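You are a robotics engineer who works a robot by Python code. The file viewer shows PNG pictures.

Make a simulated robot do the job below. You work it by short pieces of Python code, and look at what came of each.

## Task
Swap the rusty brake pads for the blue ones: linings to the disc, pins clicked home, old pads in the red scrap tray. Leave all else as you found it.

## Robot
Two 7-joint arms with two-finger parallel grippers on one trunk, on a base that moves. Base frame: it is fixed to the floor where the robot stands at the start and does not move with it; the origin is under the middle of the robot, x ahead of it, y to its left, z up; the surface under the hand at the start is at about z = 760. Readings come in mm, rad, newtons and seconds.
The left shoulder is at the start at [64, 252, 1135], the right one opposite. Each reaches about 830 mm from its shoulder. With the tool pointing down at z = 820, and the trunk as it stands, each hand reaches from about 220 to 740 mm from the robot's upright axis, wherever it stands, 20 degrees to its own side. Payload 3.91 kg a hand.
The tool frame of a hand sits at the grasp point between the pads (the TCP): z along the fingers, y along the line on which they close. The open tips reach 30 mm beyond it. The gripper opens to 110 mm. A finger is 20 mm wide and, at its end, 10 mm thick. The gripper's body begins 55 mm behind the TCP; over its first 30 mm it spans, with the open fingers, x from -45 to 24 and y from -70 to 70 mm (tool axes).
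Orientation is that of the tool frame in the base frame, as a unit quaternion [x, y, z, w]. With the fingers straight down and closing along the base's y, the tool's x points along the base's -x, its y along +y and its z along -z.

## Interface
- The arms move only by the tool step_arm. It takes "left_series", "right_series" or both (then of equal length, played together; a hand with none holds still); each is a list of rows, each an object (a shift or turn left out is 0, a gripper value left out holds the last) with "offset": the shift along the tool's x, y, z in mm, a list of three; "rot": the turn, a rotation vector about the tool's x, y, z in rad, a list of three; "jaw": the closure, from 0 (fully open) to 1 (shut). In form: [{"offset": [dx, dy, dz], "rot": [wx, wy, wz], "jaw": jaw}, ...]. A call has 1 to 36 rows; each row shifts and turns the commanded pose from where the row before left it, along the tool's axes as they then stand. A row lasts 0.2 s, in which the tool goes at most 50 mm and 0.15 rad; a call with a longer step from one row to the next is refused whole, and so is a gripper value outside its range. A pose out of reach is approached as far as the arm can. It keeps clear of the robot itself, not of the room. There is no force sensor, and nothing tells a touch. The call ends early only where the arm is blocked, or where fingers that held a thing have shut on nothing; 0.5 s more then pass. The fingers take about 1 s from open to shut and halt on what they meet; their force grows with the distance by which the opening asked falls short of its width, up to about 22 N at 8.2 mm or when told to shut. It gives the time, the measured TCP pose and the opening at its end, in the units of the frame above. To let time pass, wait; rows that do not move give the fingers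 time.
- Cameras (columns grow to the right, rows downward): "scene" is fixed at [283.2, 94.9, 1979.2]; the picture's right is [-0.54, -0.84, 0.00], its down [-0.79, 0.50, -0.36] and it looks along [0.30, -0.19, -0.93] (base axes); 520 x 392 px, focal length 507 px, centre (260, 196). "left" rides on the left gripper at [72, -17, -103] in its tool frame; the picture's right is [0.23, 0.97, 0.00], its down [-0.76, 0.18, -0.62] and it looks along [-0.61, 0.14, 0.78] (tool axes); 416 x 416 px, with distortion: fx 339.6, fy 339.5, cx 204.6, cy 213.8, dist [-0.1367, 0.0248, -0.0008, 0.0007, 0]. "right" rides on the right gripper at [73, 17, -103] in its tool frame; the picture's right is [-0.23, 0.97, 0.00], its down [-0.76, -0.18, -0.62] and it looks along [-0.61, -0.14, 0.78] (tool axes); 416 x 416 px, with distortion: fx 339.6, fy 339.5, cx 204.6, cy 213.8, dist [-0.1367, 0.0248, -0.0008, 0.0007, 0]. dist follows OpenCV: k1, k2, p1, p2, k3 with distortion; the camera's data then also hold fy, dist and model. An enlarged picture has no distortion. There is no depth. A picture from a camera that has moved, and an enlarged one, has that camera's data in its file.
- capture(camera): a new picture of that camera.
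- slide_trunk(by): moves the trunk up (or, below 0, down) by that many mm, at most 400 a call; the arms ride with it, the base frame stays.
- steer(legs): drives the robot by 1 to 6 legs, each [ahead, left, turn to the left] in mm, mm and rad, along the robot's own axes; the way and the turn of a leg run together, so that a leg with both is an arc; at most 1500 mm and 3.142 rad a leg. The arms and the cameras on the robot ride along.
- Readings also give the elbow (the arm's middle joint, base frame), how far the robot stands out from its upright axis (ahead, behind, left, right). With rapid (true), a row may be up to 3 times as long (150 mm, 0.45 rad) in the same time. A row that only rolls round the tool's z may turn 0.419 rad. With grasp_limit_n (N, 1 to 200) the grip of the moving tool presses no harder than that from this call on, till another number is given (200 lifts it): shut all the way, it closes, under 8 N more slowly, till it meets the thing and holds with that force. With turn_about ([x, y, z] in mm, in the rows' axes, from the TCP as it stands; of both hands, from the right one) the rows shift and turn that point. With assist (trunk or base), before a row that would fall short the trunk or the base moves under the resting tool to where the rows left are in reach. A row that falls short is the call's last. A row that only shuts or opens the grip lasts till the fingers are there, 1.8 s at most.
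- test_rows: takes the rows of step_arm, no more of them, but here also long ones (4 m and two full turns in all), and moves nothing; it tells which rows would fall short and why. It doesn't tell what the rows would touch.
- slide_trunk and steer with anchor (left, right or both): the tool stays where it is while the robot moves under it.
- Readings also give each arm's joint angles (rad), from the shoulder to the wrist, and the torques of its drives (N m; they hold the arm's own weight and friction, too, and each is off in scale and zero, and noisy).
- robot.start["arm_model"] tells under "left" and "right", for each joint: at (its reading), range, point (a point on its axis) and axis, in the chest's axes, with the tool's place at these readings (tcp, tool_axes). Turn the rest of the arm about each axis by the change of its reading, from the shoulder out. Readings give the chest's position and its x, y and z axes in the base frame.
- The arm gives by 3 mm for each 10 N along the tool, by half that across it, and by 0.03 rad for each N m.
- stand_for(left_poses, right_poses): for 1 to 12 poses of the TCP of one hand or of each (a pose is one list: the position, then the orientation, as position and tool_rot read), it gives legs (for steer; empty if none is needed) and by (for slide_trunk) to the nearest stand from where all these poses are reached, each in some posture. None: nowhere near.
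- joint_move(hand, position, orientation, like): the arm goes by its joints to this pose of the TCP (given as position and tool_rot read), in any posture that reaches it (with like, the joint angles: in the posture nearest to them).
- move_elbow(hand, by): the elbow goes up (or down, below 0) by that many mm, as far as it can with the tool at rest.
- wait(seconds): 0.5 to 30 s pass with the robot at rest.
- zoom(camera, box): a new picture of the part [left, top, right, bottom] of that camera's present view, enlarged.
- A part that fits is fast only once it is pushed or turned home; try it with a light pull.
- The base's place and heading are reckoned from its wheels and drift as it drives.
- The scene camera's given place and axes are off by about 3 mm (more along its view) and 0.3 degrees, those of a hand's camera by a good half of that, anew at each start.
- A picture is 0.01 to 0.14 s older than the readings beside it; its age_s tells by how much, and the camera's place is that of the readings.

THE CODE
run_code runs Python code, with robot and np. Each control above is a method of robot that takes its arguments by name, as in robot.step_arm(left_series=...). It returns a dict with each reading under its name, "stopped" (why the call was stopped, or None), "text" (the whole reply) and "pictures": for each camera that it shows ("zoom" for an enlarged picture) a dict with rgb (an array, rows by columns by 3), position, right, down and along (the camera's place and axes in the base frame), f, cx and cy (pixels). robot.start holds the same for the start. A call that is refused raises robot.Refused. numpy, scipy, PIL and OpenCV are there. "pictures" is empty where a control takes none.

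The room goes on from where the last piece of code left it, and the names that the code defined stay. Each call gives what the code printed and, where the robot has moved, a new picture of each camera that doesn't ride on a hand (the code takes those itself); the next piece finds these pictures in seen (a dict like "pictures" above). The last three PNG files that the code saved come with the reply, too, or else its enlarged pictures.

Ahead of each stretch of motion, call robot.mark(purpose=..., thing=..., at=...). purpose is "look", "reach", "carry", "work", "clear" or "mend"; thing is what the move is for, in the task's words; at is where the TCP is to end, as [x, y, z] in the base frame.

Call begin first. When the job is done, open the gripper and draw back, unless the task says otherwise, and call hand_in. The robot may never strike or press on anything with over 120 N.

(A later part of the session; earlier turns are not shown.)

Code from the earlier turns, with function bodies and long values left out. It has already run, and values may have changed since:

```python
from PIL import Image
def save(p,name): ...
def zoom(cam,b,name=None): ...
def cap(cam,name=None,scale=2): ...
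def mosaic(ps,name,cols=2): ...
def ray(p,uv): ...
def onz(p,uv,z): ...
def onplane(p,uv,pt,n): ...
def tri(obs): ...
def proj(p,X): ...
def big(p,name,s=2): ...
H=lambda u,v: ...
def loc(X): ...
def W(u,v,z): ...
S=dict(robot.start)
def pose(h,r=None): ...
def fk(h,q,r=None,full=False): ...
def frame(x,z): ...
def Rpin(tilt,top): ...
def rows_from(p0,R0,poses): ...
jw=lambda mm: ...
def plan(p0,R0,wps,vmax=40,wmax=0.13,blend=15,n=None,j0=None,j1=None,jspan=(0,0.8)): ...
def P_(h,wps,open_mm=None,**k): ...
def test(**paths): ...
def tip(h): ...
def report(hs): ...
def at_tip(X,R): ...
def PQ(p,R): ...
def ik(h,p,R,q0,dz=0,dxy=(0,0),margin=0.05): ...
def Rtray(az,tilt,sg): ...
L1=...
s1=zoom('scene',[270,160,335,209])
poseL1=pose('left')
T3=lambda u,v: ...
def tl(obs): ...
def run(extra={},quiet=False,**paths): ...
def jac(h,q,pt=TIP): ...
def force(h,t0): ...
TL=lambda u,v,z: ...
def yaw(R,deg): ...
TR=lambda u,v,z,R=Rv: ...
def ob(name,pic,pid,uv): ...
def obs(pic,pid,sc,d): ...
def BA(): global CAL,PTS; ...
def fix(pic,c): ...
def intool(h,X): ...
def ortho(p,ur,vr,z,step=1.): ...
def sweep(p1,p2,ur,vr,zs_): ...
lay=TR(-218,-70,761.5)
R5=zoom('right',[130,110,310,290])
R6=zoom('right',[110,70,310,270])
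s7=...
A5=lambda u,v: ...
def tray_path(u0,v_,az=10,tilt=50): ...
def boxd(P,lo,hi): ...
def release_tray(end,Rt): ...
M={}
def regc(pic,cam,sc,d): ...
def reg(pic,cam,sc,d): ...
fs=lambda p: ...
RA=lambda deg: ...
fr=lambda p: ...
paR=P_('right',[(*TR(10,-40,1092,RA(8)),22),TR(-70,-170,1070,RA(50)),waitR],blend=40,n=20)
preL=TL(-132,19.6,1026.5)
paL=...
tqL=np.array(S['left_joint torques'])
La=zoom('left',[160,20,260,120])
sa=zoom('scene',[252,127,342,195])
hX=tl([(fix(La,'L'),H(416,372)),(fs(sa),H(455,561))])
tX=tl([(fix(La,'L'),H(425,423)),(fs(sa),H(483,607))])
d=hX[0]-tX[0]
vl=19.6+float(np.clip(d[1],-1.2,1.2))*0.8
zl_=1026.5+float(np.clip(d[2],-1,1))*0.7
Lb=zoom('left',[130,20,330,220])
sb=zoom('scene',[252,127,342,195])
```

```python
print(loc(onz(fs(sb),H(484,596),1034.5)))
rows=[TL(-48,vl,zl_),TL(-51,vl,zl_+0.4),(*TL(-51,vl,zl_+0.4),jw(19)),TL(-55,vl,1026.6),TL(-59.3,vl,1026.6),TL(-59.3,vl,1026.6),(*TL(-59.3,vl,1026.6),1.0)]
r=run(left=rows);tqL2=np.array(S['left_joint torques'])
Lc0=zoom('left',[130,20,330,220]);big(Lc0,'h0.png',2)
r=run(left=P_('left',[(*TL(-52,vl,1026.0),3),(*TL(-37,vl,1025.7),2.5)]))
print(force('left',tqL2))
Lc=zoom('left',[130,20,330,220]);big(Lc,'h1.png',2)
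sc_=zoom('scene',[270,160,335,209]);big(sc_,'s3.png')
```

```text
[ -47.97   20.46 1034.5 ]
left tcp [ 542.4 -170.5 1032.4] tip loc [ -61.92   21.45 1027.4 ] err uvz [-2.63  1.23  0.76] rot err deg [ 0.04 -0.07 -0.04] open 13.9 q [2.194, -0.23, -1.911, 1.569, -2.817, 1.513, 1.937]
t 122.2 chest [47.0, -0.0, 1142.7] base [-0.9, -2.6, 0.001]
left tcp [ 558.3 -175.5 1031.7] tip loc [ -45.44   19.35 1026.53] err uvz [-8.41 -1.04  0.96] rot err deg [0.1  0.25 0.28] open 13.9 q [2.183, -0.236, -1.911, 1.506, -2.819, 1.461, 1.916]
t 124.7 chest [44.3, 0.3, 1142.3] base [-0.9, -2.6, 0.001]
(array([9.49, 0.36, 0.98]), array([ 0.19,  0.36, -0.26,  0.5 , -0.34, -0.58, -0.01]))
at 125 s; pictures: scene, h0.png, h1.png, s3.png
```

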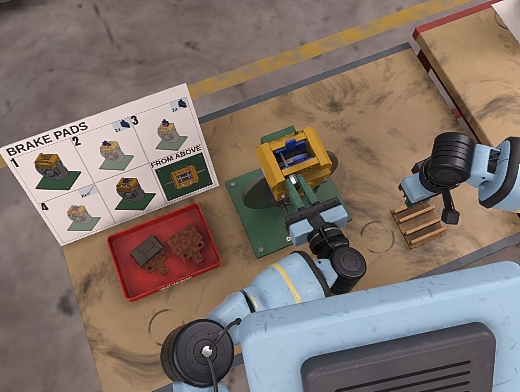

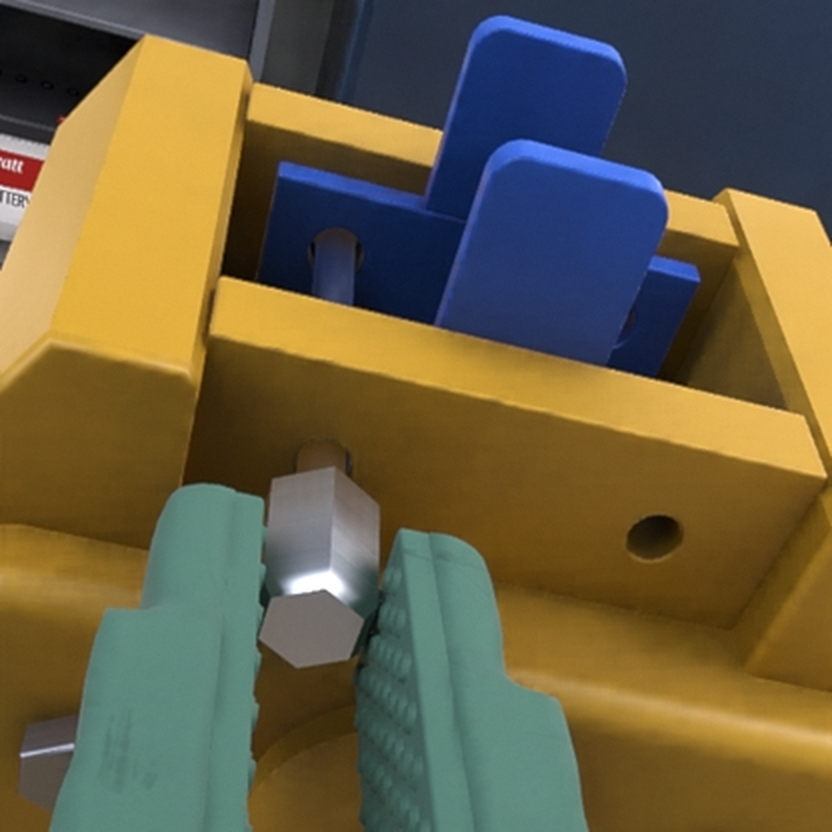

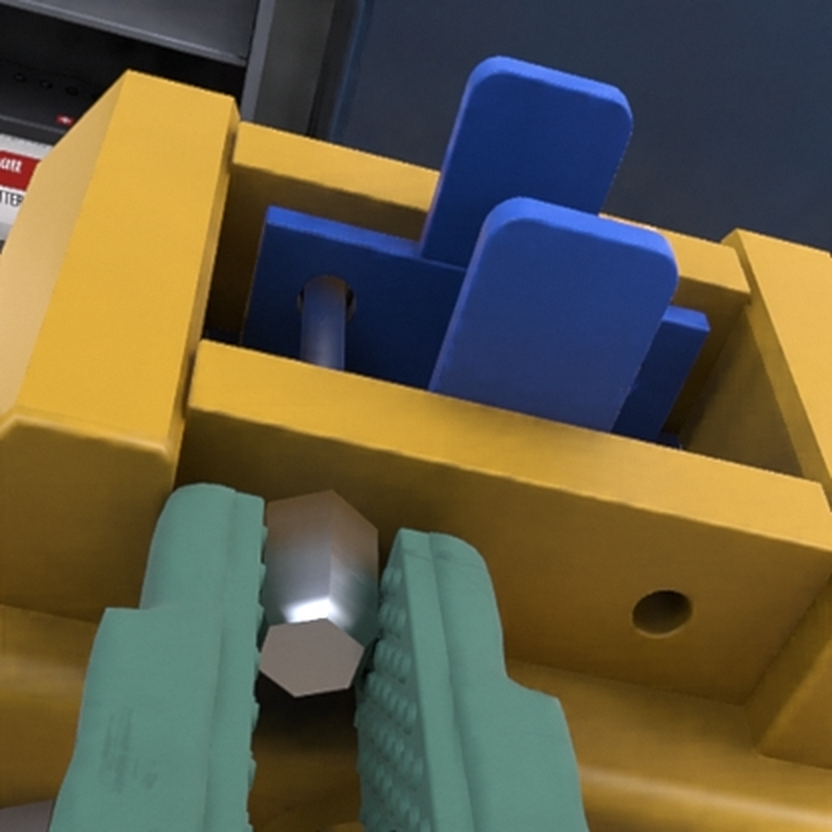

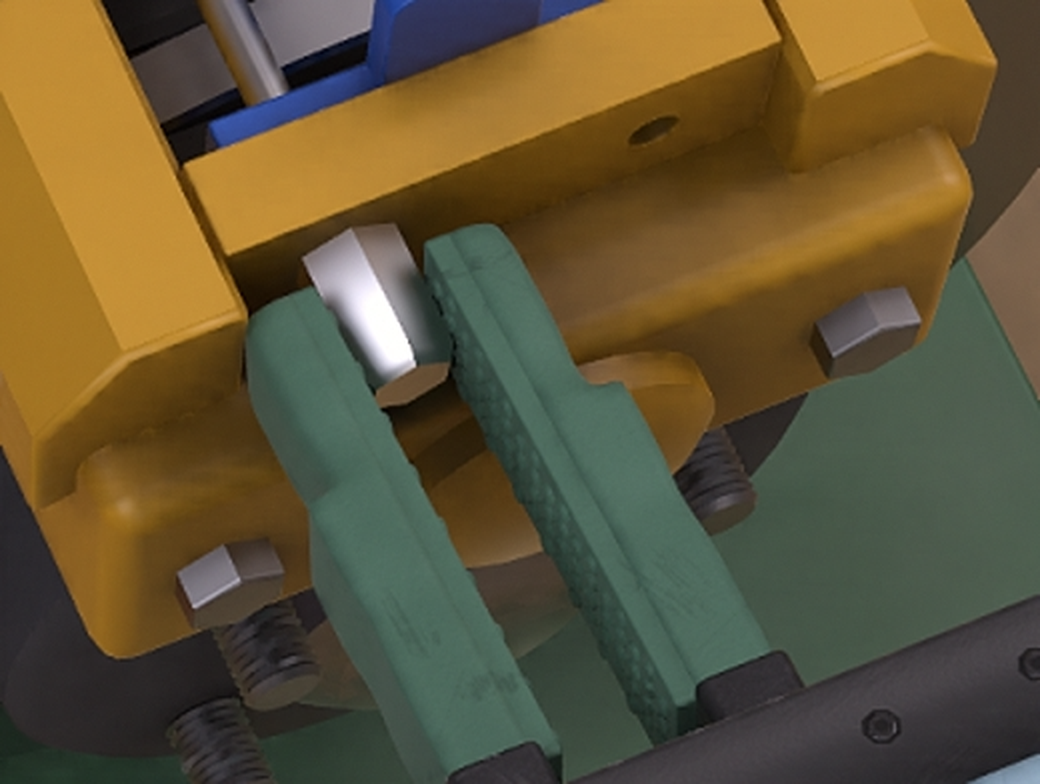

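```python
robot.mark(purpose='work',thing='left pin',at=TL(-53.5,vl,1026.5)[0].tolist())
r=run(left=P_('left',[(*TL(-46,vl,1026.3),4),(*TL(-53.3,vl-0.4,1026.7),2.5)]))
print(force('left',tqL2))
Ld=zoom('left',[130,20,330,220]);big(Ld,'h1.png',2)
sd=zoom('scene',[270,160,335,209]);big(sd,'s3.png')
```

```text
left tcp [ 558.2 -175.  1031.5] tip loc [ -45.58   19.53 1026.54] err uvz [ 7.7  -0.16 -0.24] rot err deg [-0.07 -0.14 -0.29] open 13.8 q [2.185, -0.229, -1.909, 1.527, -2.829, 1.473, 1.92]
t 126.4 chest [47.6, -2.5, 1143.2] base [-0.8, -2.7, 0.001]
(array([-13.63,   5.2 ,   0.72]), array([ 0.14, -0.17, -0.07, -0.15,  0.35,  0.09,  0.08]))
at 126 s; pictures: scene, h1.png, s3.png
```

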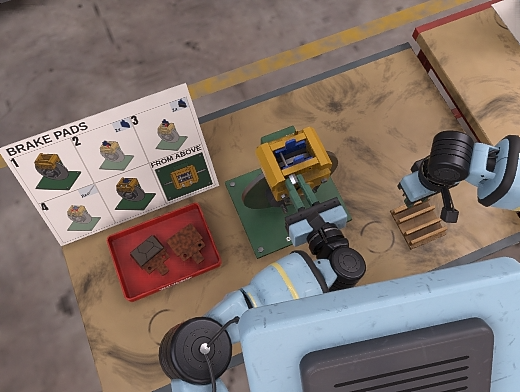

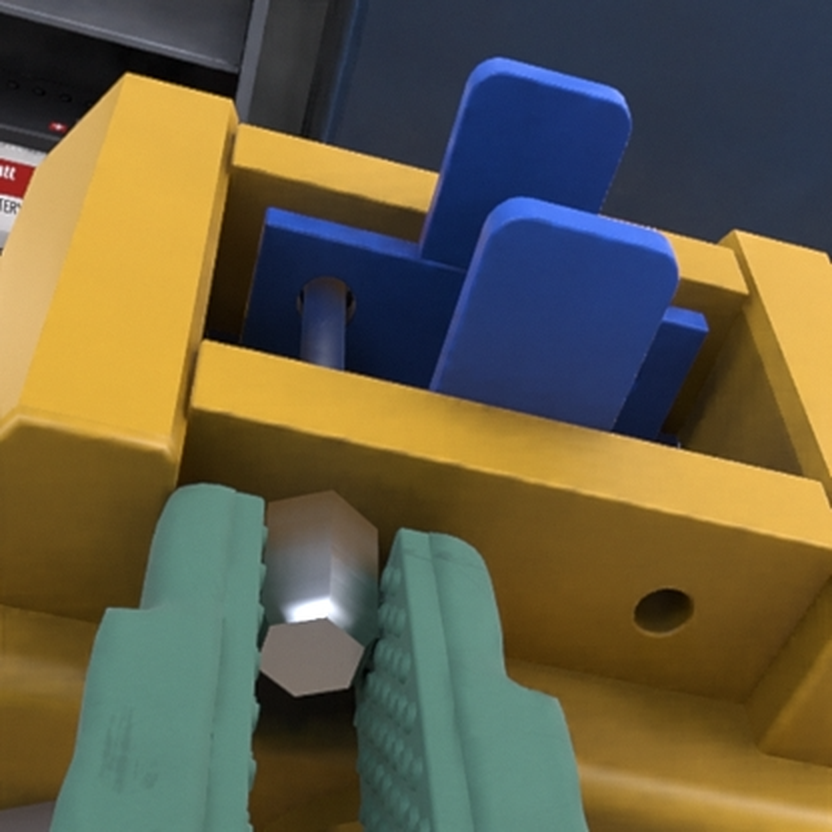

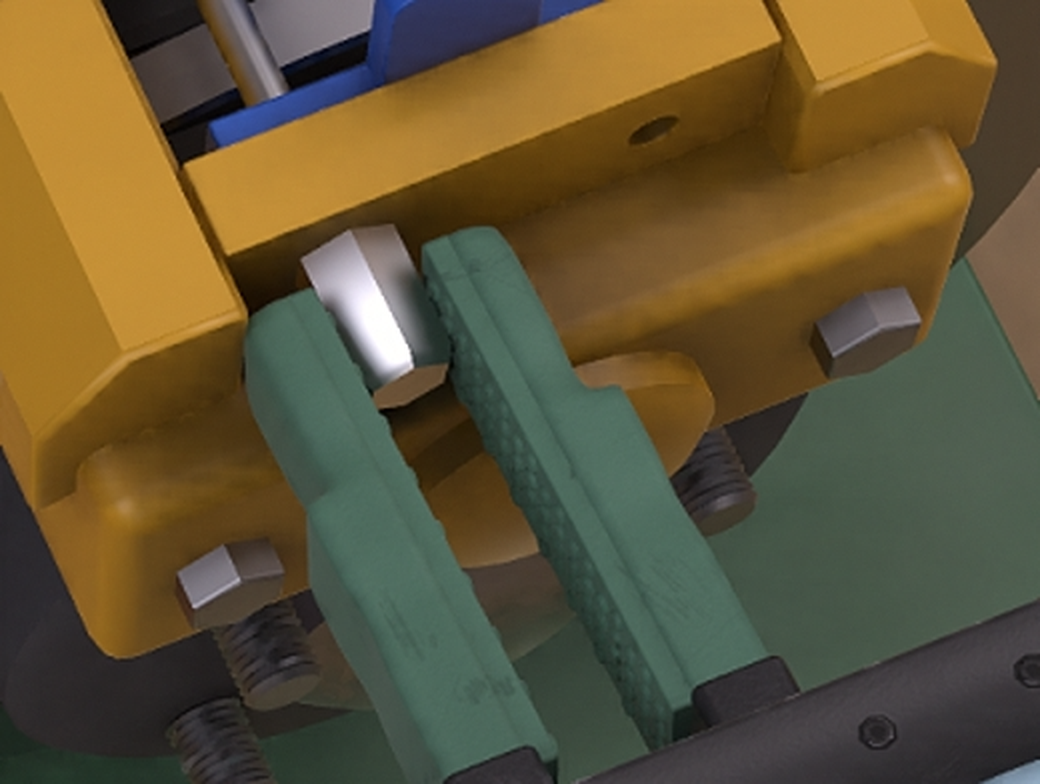

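```python
robot.mark(purpose='clear',thing='left pin',at=TL(-72,vl,1027)[0].tolist())
r=run(left=[(*TL(-53.3,vl-0.4,1026.7),jw(21))]+P_('left',[(*TL(-72,vl,1027),8)]))
Le=zoom('left',[130,20,330,220]);big(Le,'h1.png',3)
se=zoom('scene',[270,160,335,209]);big(se,'s3.png')
def sbs(p1,p2,box,name,s=6):
    x0,y0,x1,y1=box;A=p1['rgb'][y0:y1,x0:x1];B=p2['rgb'][y0:y1,x0:x1]
    D=np.clip(128+2*(A.astype(int)-B),0,255).astype(np.uint8)
    im=Image.fromarray(np.hstack([A,B,D]));im.resize((im.width*s,im.height*s),Image.LANCZOS).save(name)
sbs(s1,se,(135,100,240,215),'cmp.png',5)
```

```text
left tcp [ 531.5 -168.7 1031.6] tip loc [ -72.96   21.27 1026.64] err uvz [-0.97  1.17 -0.44] rot err deg [-0.07 -0.14 -0.29] open 20.5 q [2.199, -0.227, -1.911, 1.616, -2.817, 1.55, 1.951]
t 128.1 chest [46.9, 0.6, 1143.2] base [-0.9, -2.6, 0.001]
at 128 s; pictures: scene, h1.png, s3.png, cmp.png
```

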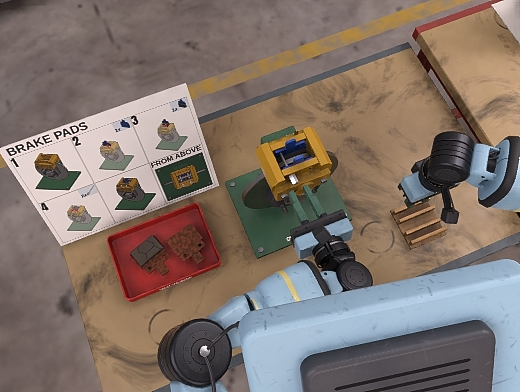

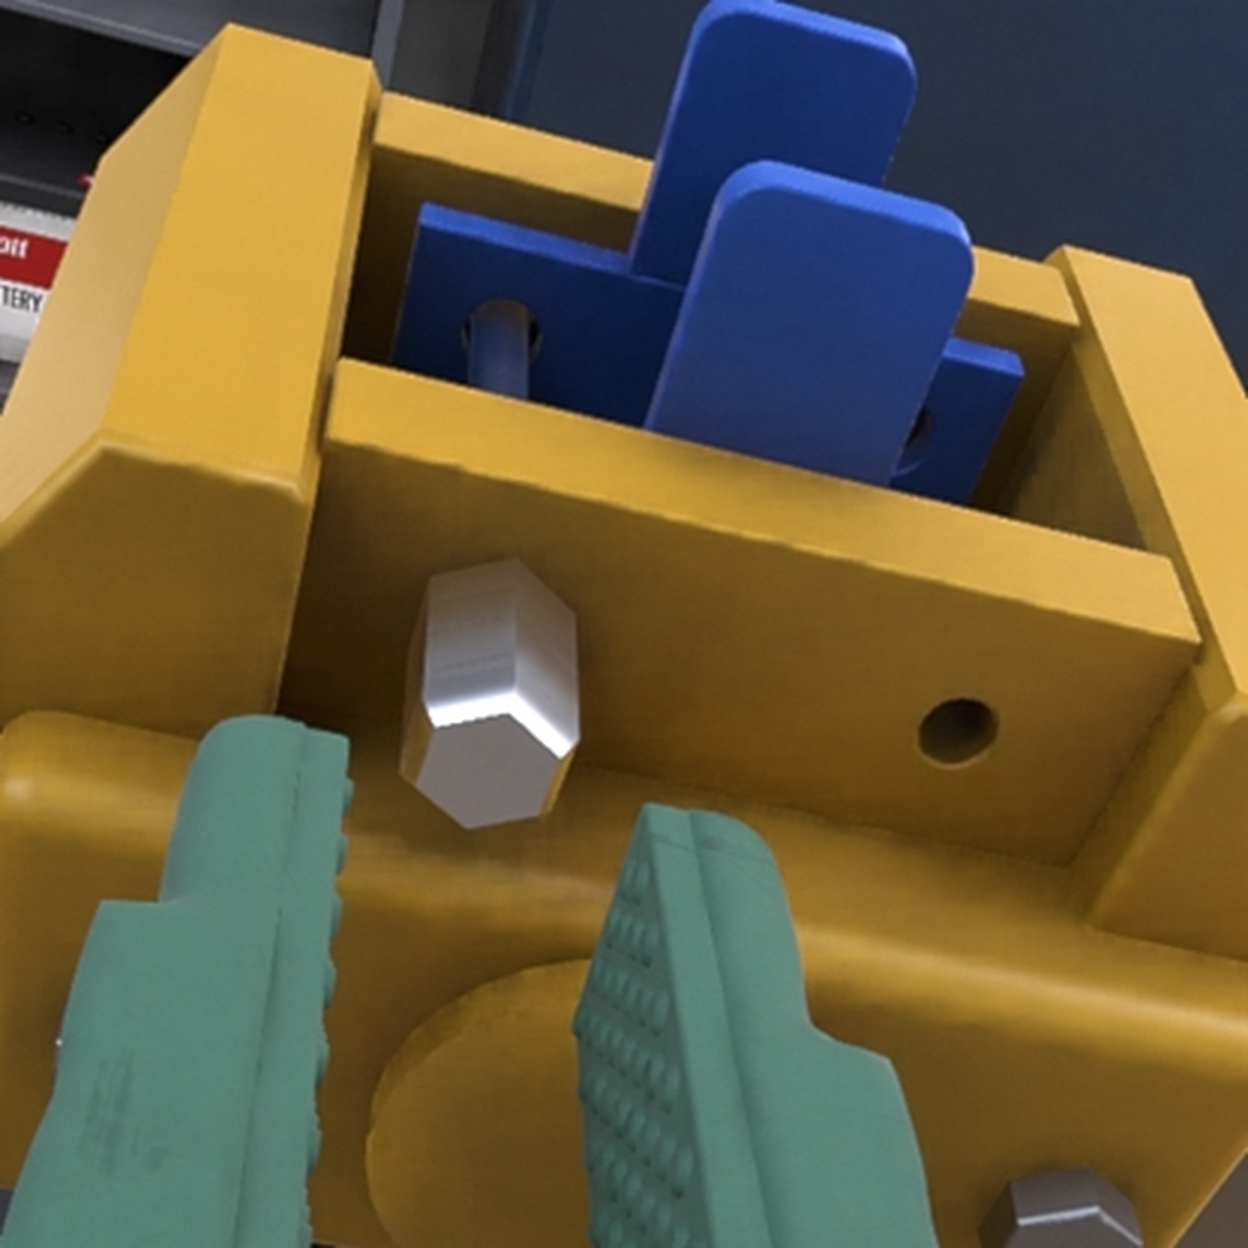

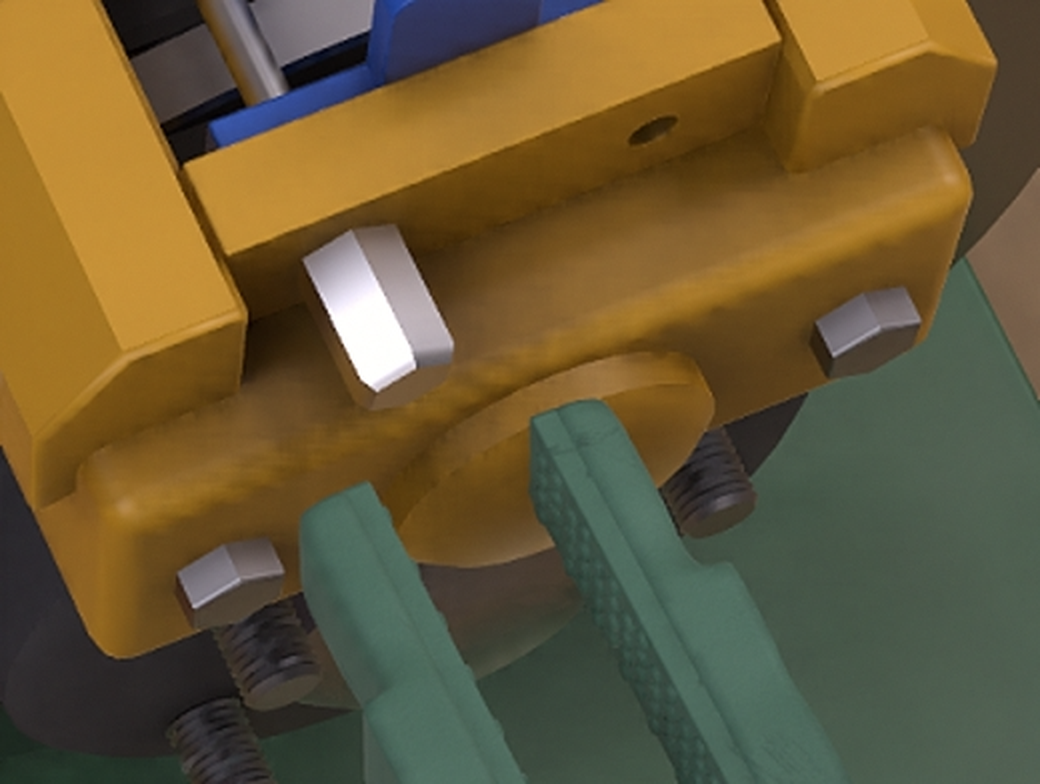

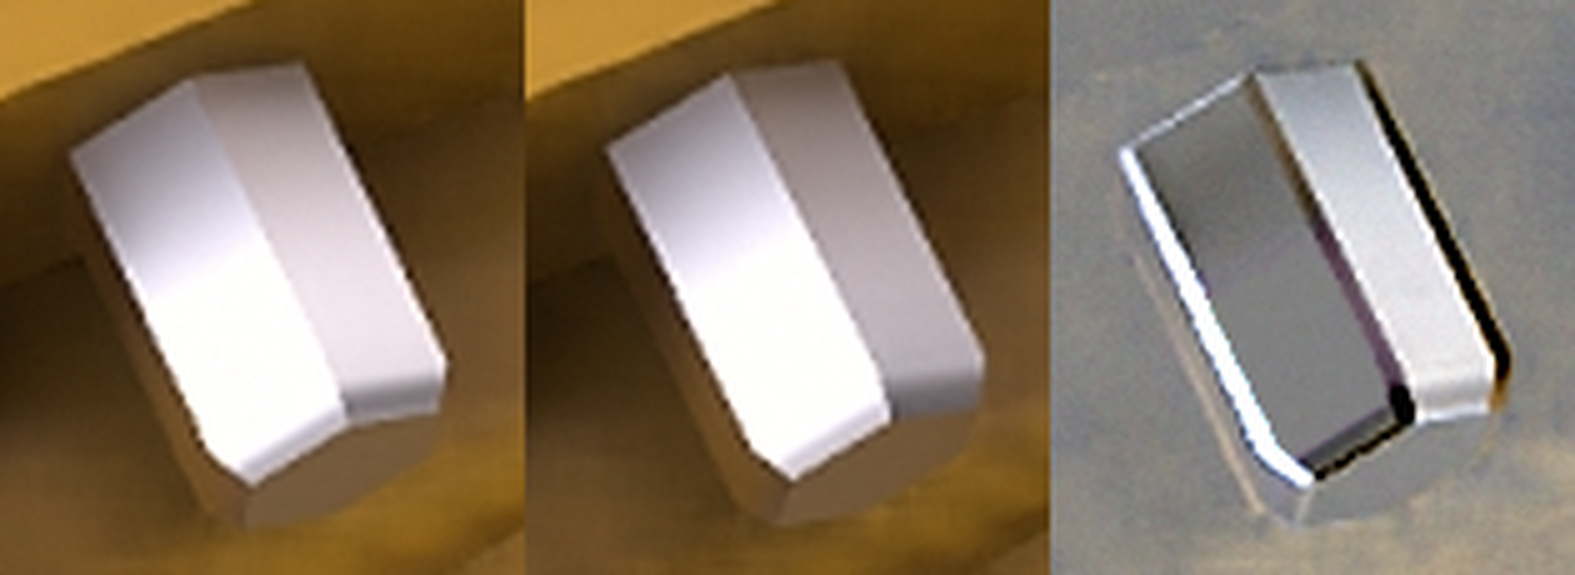

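```python
robot.mark(purpose='work',thing='left pin',at=TL(-58.5,vl,1026.5)[0].tolist())
rows=[(*TL(-72,vl,1027),1.0)]+P_('left',[(*TL(-59,vl-0.3,1026.5),5),(*TL(-44.5,vl-0.3,1026),3.5)])
r=run(left=rows);print(force('left',tqL2))
Le=zoom('left',[130,20,330,220]);big(Le,'h1.png',2)
se2=zoom('scene',[270,160,335,209]);big(se2,'s3.png')
sbs(se,se2,(135,100,240,215),'cmp.png',5)
for tp,yw in [((-185,135,1075),-25),((-175,135,1075),-20),((-160,135,1075),-15),((-160,140,1075),-25)]:
    Rw=yaw(Rpin(84,1),yw);wl=(at_tip(W(*tp),Rw),Rw)
    pa=P_('left',[(*TL(-85,vl,1028),14),wl],blend=20);print(tp,yw,test(left=pa))
    cam=dict(L1);dR=Rw*poseL1[1].inv();cam['position']=wl[0]+dR.apply(L1['position']-poseL1[0])
    for k in('right','down','along'):cam[k]=dR.apply(L1[k])
    print(loc(cam['position']),proj(cam,np.array([M['hR'],W(-140,-23,1027)])))
```

```text
left tcp [ 544.8 -171.6 1031.9] tip loc [ -59.37   20.69 1026.9 ] err uvz [-14.88   0.84   0.86] rot err deg [ 0.03 -0.07 -0.2 ] open 0.0 q [2.185, -0.232, -1.913, 1.55, -2.824, 1.494, 1.932]
t 130.5 chest [44.8, 1.6, 1143.6] base [-1.1, -2.5, 0.001]
(array([17.91, -1.64, -0.8 ]), array([-0.11,  0.49,  0.15,  0.48, -0.44, -0.53,  0.03]))
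(-185, 135, 1075) -25 left hand would fall short: row 8, 9, 10 (row 8: joint 5 at its end (1 is at the shoulder); short by 12.0 mm and 0.035 rad; another posture of the arm reaches the last pose; with assist the robot looks for a place from which the rows are in reach)
[-290.    202.83 1159.98] [[277.02  97.66]
 [340.31 160.36]]
(-175, 135, 1075) -20 left hand would fall short: row 8, 9 (row 8: the arm would meet the robot's body; short by 11.0 mm and 0.017 rad; another posture of the arm reaches the last pose; with assist the robot looks for a place from which the rows are in reach)
[-285.51  193.42 1159.98] [[298.97 110.35]
 [360.65 178.77]]
(-160, 135, 1075) -15 every row is in reach
[-275.19  183.56 1159.98] [[322.61 127.25]
 [383.73 203.95]]
(-160, 140, 1075) -25 left hand would fall short: row 7, 8, 9 (row 7: the arm would meet the robot's body; short by 11.0 mm and 0.035 rad; another posture of the arm reaches the last pose; with assist the robot looks for a place from which the rows are in reach)
[-265.    207.83 1159.98] [[294.42 110.62]
 [363.59 179.41]]
at 131 s; pictures: scene, h1.png, s3.png, cmp.png
```

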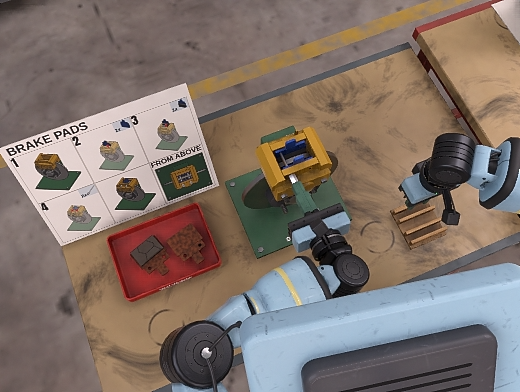

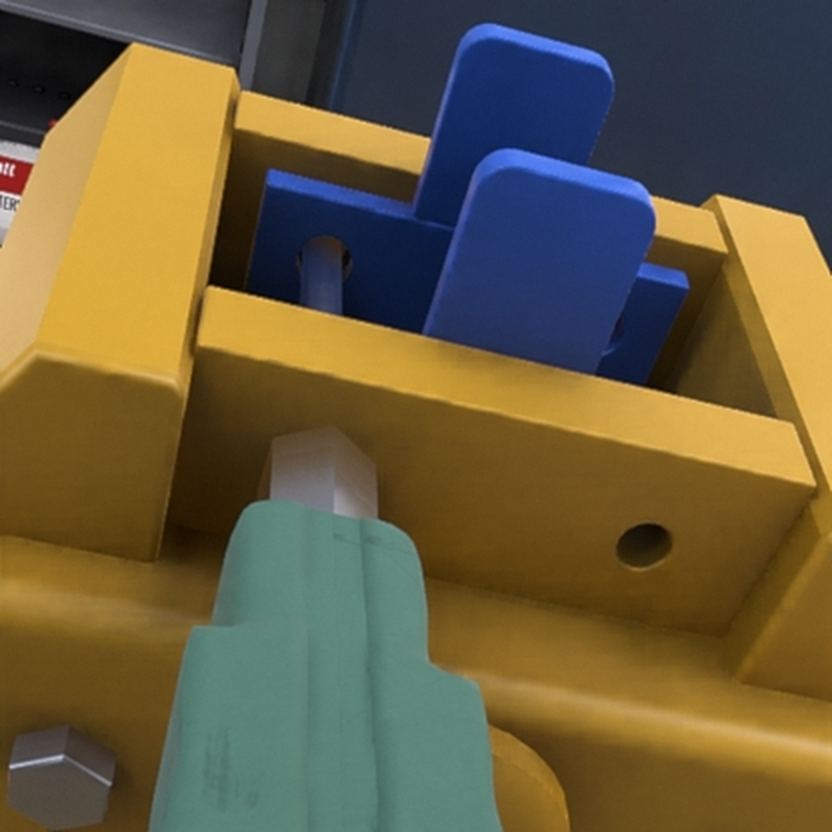

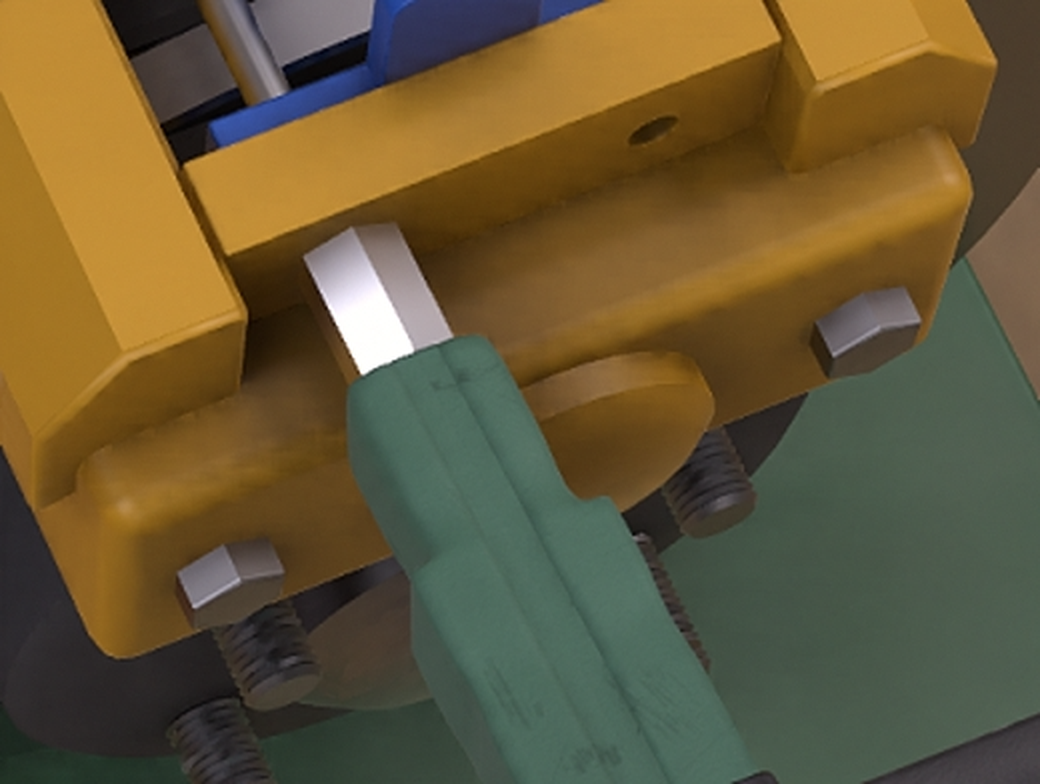

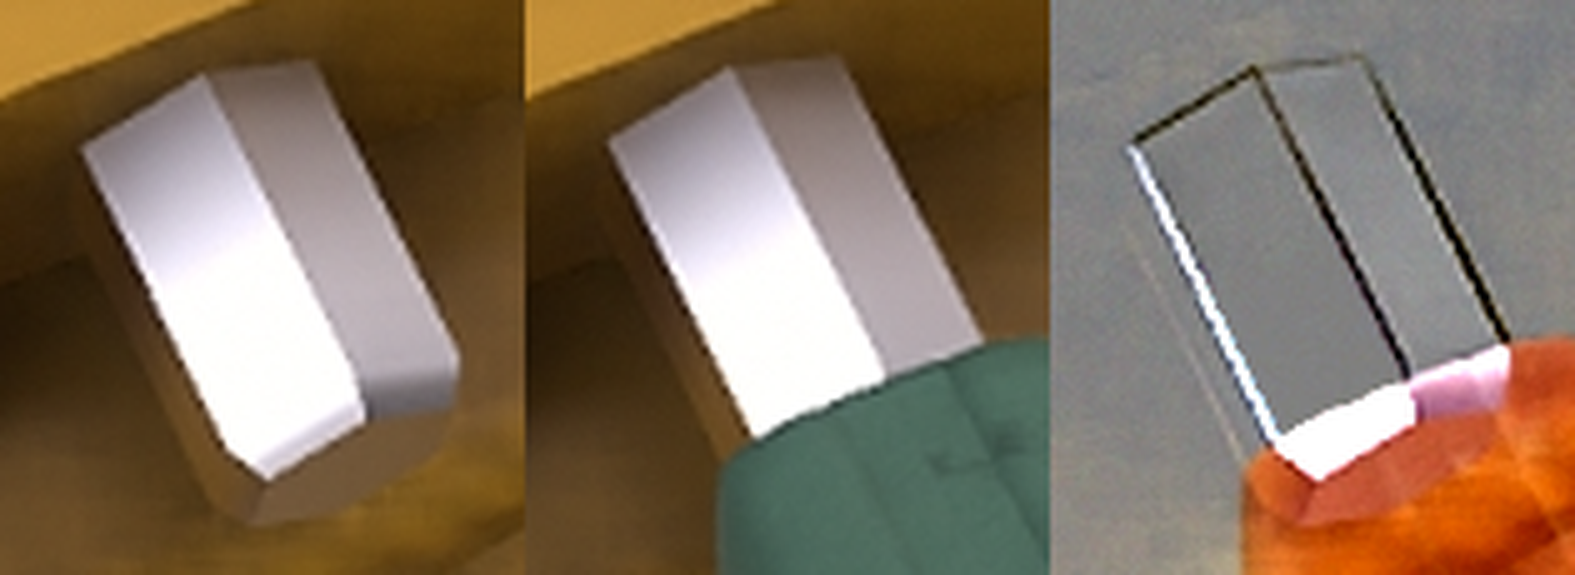

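```python
for n,r_,s_ in [('end top',(395,270),(536,547)),('ridge front',(426,409),(497,456)),('tip',(525,768),(317,119))]:
    print(n,tl([(fr(R6),H(*r_)),(fs(s7),H(*s_))]))
print(loc(onz(fix(R6,'R'),H(395,270),774)),loc(onz(fix(R6,'R'),H(426,409),774.3)),loc(onz(fix(R6,'R'),H(525,768),763.2)))
Rw=yaw(Rpin(84,1),-14);wl=(at_tip(W(-158,148,1075),Rw),Rw)
paL=P_('left',[(*TL(-85,vl,1028),14),wl],blend=20,open_mm=110,jspan=(0.4,1),n=13)
preR=TR(-218,-70,800)
paR=P_('right',[TR(-218,-90,850),(*preR,20)],blend=40,n=13)
t=test(left=paL,right=paR);print(t)
if 'every row' in t:
    robot.mark(purpose='reach',thing='right pin',at=lay[0].tolist())
    r=run(left=paL,right=paR)
    R6b=zoom('right',[110,70,310,270]);big(R6b,'R6.png',3)
    big(cap('left'),'L1.png')
    se3=zoom('scene',[270,160,335,209]);sbs(s1,se3,(135,100,240,215),'cmp.png',5)
```

```text
end top (array([-218.31,  -71.2 ,  768.77]), array([1.14, 1.14]))
ridge front (array([-198.73,  -71.49,  771.37]), array([1., 1.]))
tip (array([-117.29,  -71.08,  761.45]), array([0.97, 0.97]))
[-219.51  -70.22  774.  ] [-199.4   -70.67  774.3 ] [-118.    -70.41  763.2 ]
every row is in reach
left tcp [ 468.5  -23.2 1078.1] tip loc [-160.06  147.25 1075.09] err uvz [-2.05 -0.68  0.07] rot err deg [-0.03 -0.03 -0.13] open 110.1 q [2.944, -0.136, -2.417, 2.337, -2.866, 1.36, 2.761]
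right tcp [ 402.5 -240.2  829.8] tip loc [-216.73  -70.64  800.8 ] err uvz [ 1.28 -0.7   0.8 ] rot err deg [ 0.11 -0.01  0.13] open 23.6 q [2.014, 0.951, -1.925, 2.154, 1.342, -1.267, 1.407]
t 133.6 chest [46.4, 0.8, 1143.1] base [-0.9, -2.6, 0.001]
at 134 s; pictures: scene, R6.png, L1.png, cmp.png
```

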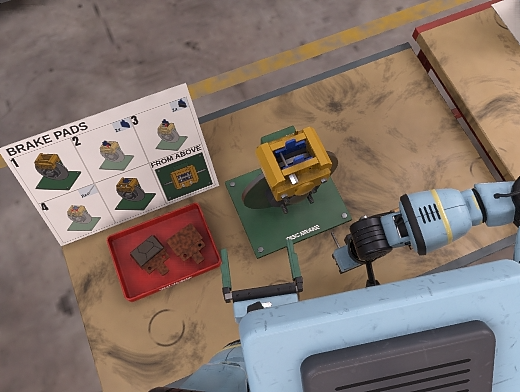

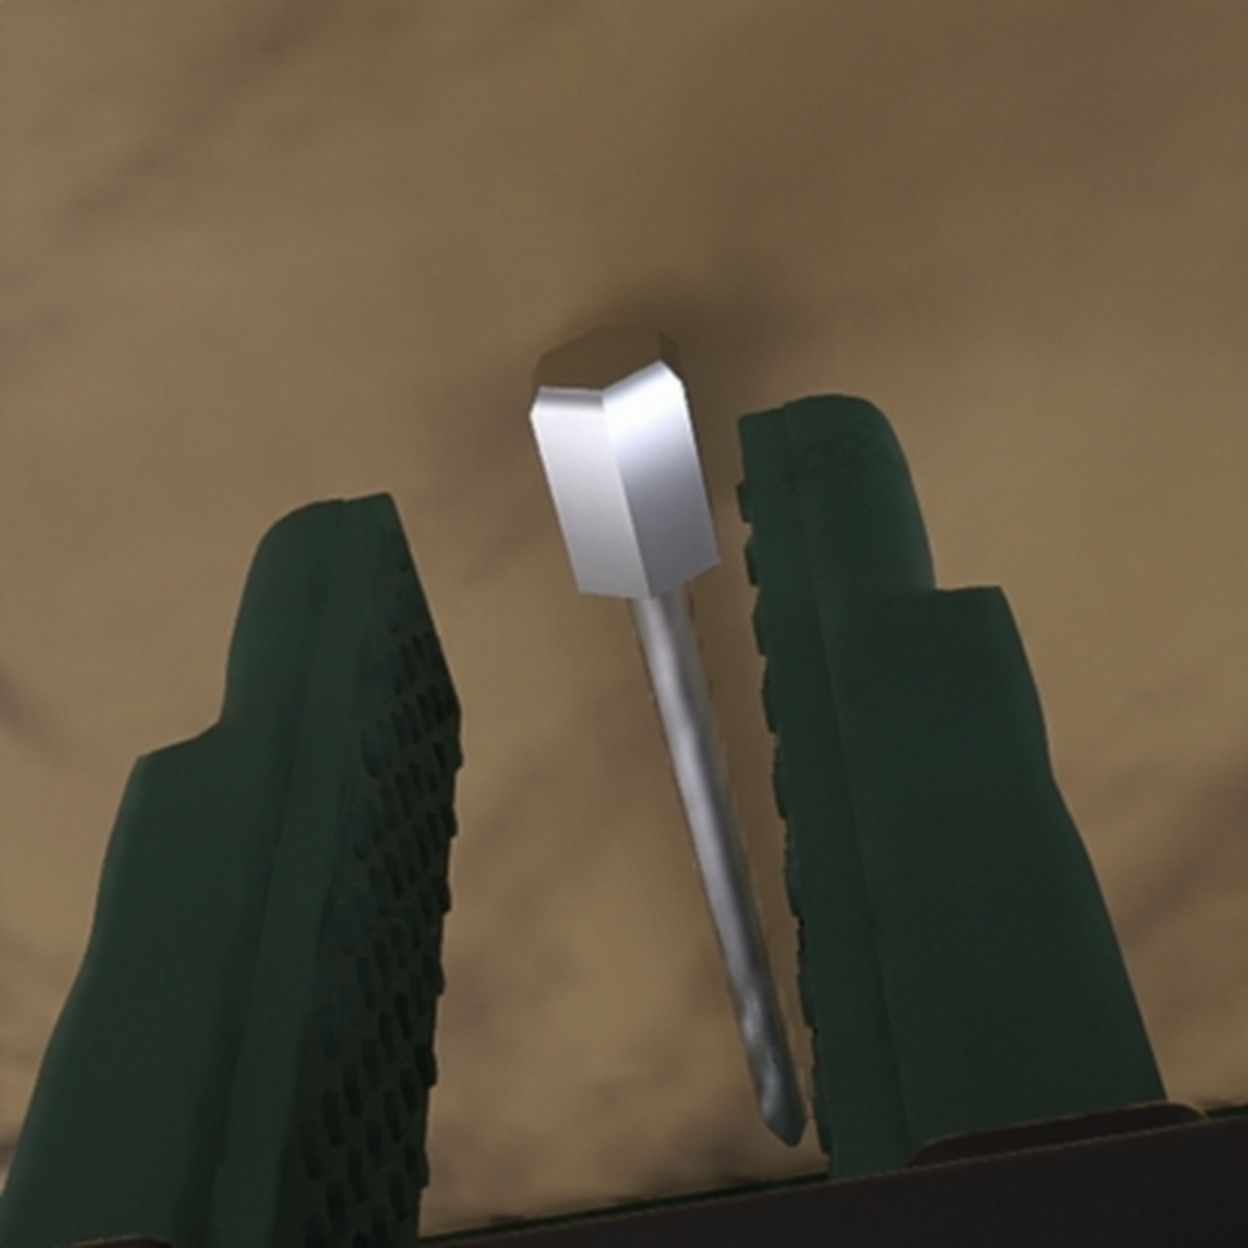

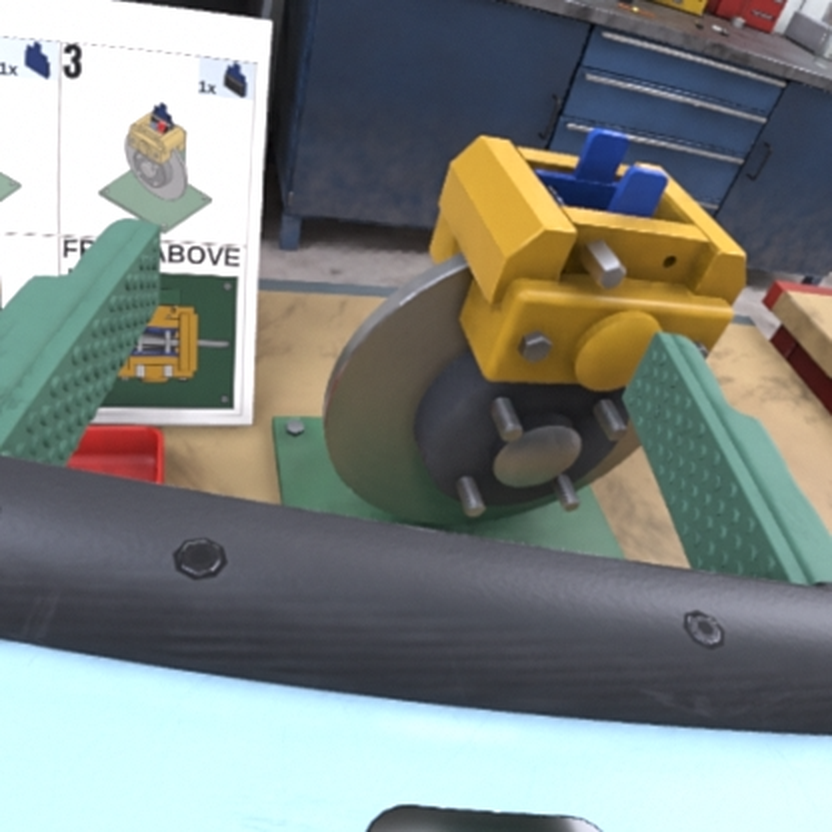

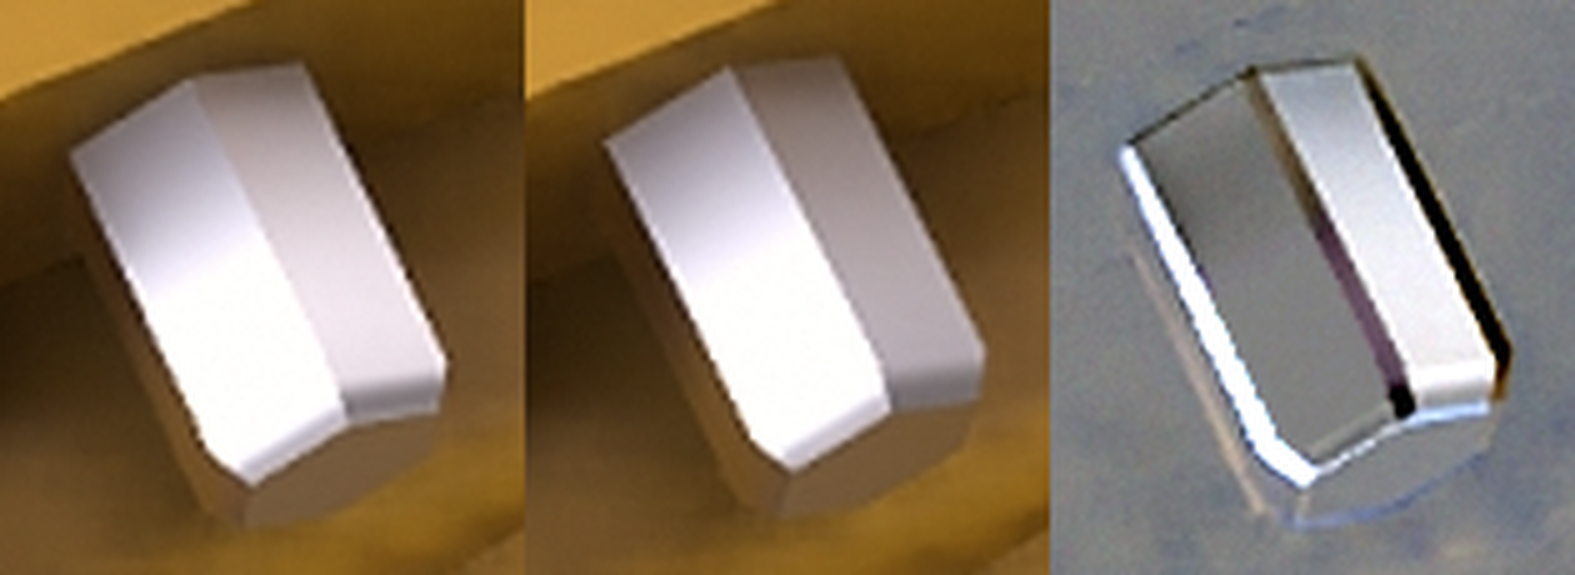

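```python
print(loc(onz(fix(R6b,'R'),T3(603,390),774)),loc(onz(fix(R6b,'R'),T3(792,1143),763.2)))
g=TR(-218.8,-70.2,761.5)
r=run(right=P_('right',[(*TR(-218.8,-70.2,770),16),(*g,6)])+[(*g,1.0)])
R5b=zoom('right',[130,110,310,290]);sbs(R5,R5b,(100,40,260,380),'cmp.png',3)
Rv3=Rpin(3,0)
preI=TR(-149,-23.3,1020.5,Rv3)
pa=P_('right',[(*TR(-218.8,-70.2,790),18),TR(-200,-32,1016,Rv3),(*TR(-172,-23.3,1020.5,Rv3),22),(*preI,12)],blend=30)
t=test(right=pa);print(t)
print(np.array([loc(e[0]+e[1].apply([-100,0,26])) for e in pa])[-8:])
if 'every row' in t and 11<S['right_opening']<16:
    robot.mark(purpose='carry',thing='right pin',at=preI[0].tolist())
    r=run(right=pa);tqR=np.array(S['right_joint torques'])
    Lf=zoom('left',[270,85,390,205]);big(Lf,'h1.png',3)
    sf=zoom('scene',[280,150,367,216]);big(sf,'s3.png')
```

```text
[-219.91  -69.27  774.  ] [-118.83  -69.49  763.2 ]
right tcp [ 399.8 -239.9  792.3] tip loc [-219.44  -70.8   763.3 ] err uvz [-0.63 -0.65  1.8 ] rot err deg [ 0.11 -0.01  0.13] open 14.1 q [1.929, 0.925, -1.948, 2.105, 1.258, -1.21, 1.415]
t 135.6 chest [46.4, 0.8, 1143.2] base [-0.9, -2.6, 0.001]
every row is in reach
[[-108.36  -48.71  923.07]
 [-105.26  -42.31  961.83]
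 [-102.17  -35.9  1000.59]
 [ -93.24  -29.98 1024.19]
 [ -75.55  -24.74 1027.98]
 [ -60.87  -23.3  1028.73]
 [ -53.15  -23.3  1028.73]
 [ -49.29  -23.3  1028.73]]
right tcp [ 475.  -206.7 1050.7] tip loc [-149.48  -25.4  1021.73] err uvz [-0.35 -2.22  1.24] rot err deg [0.27 0.22 0.01] open 13.7 q [2.379, 0.791, -1.663, 1.913, 1.794, -1.616, 1.283]
t 138.7 chest [45.6, -0.0, 1142.2] base [-0.9, -2.6, 0.001]
at 139 s; pictures: scene, cmp.png, h1.png, s3.png
```

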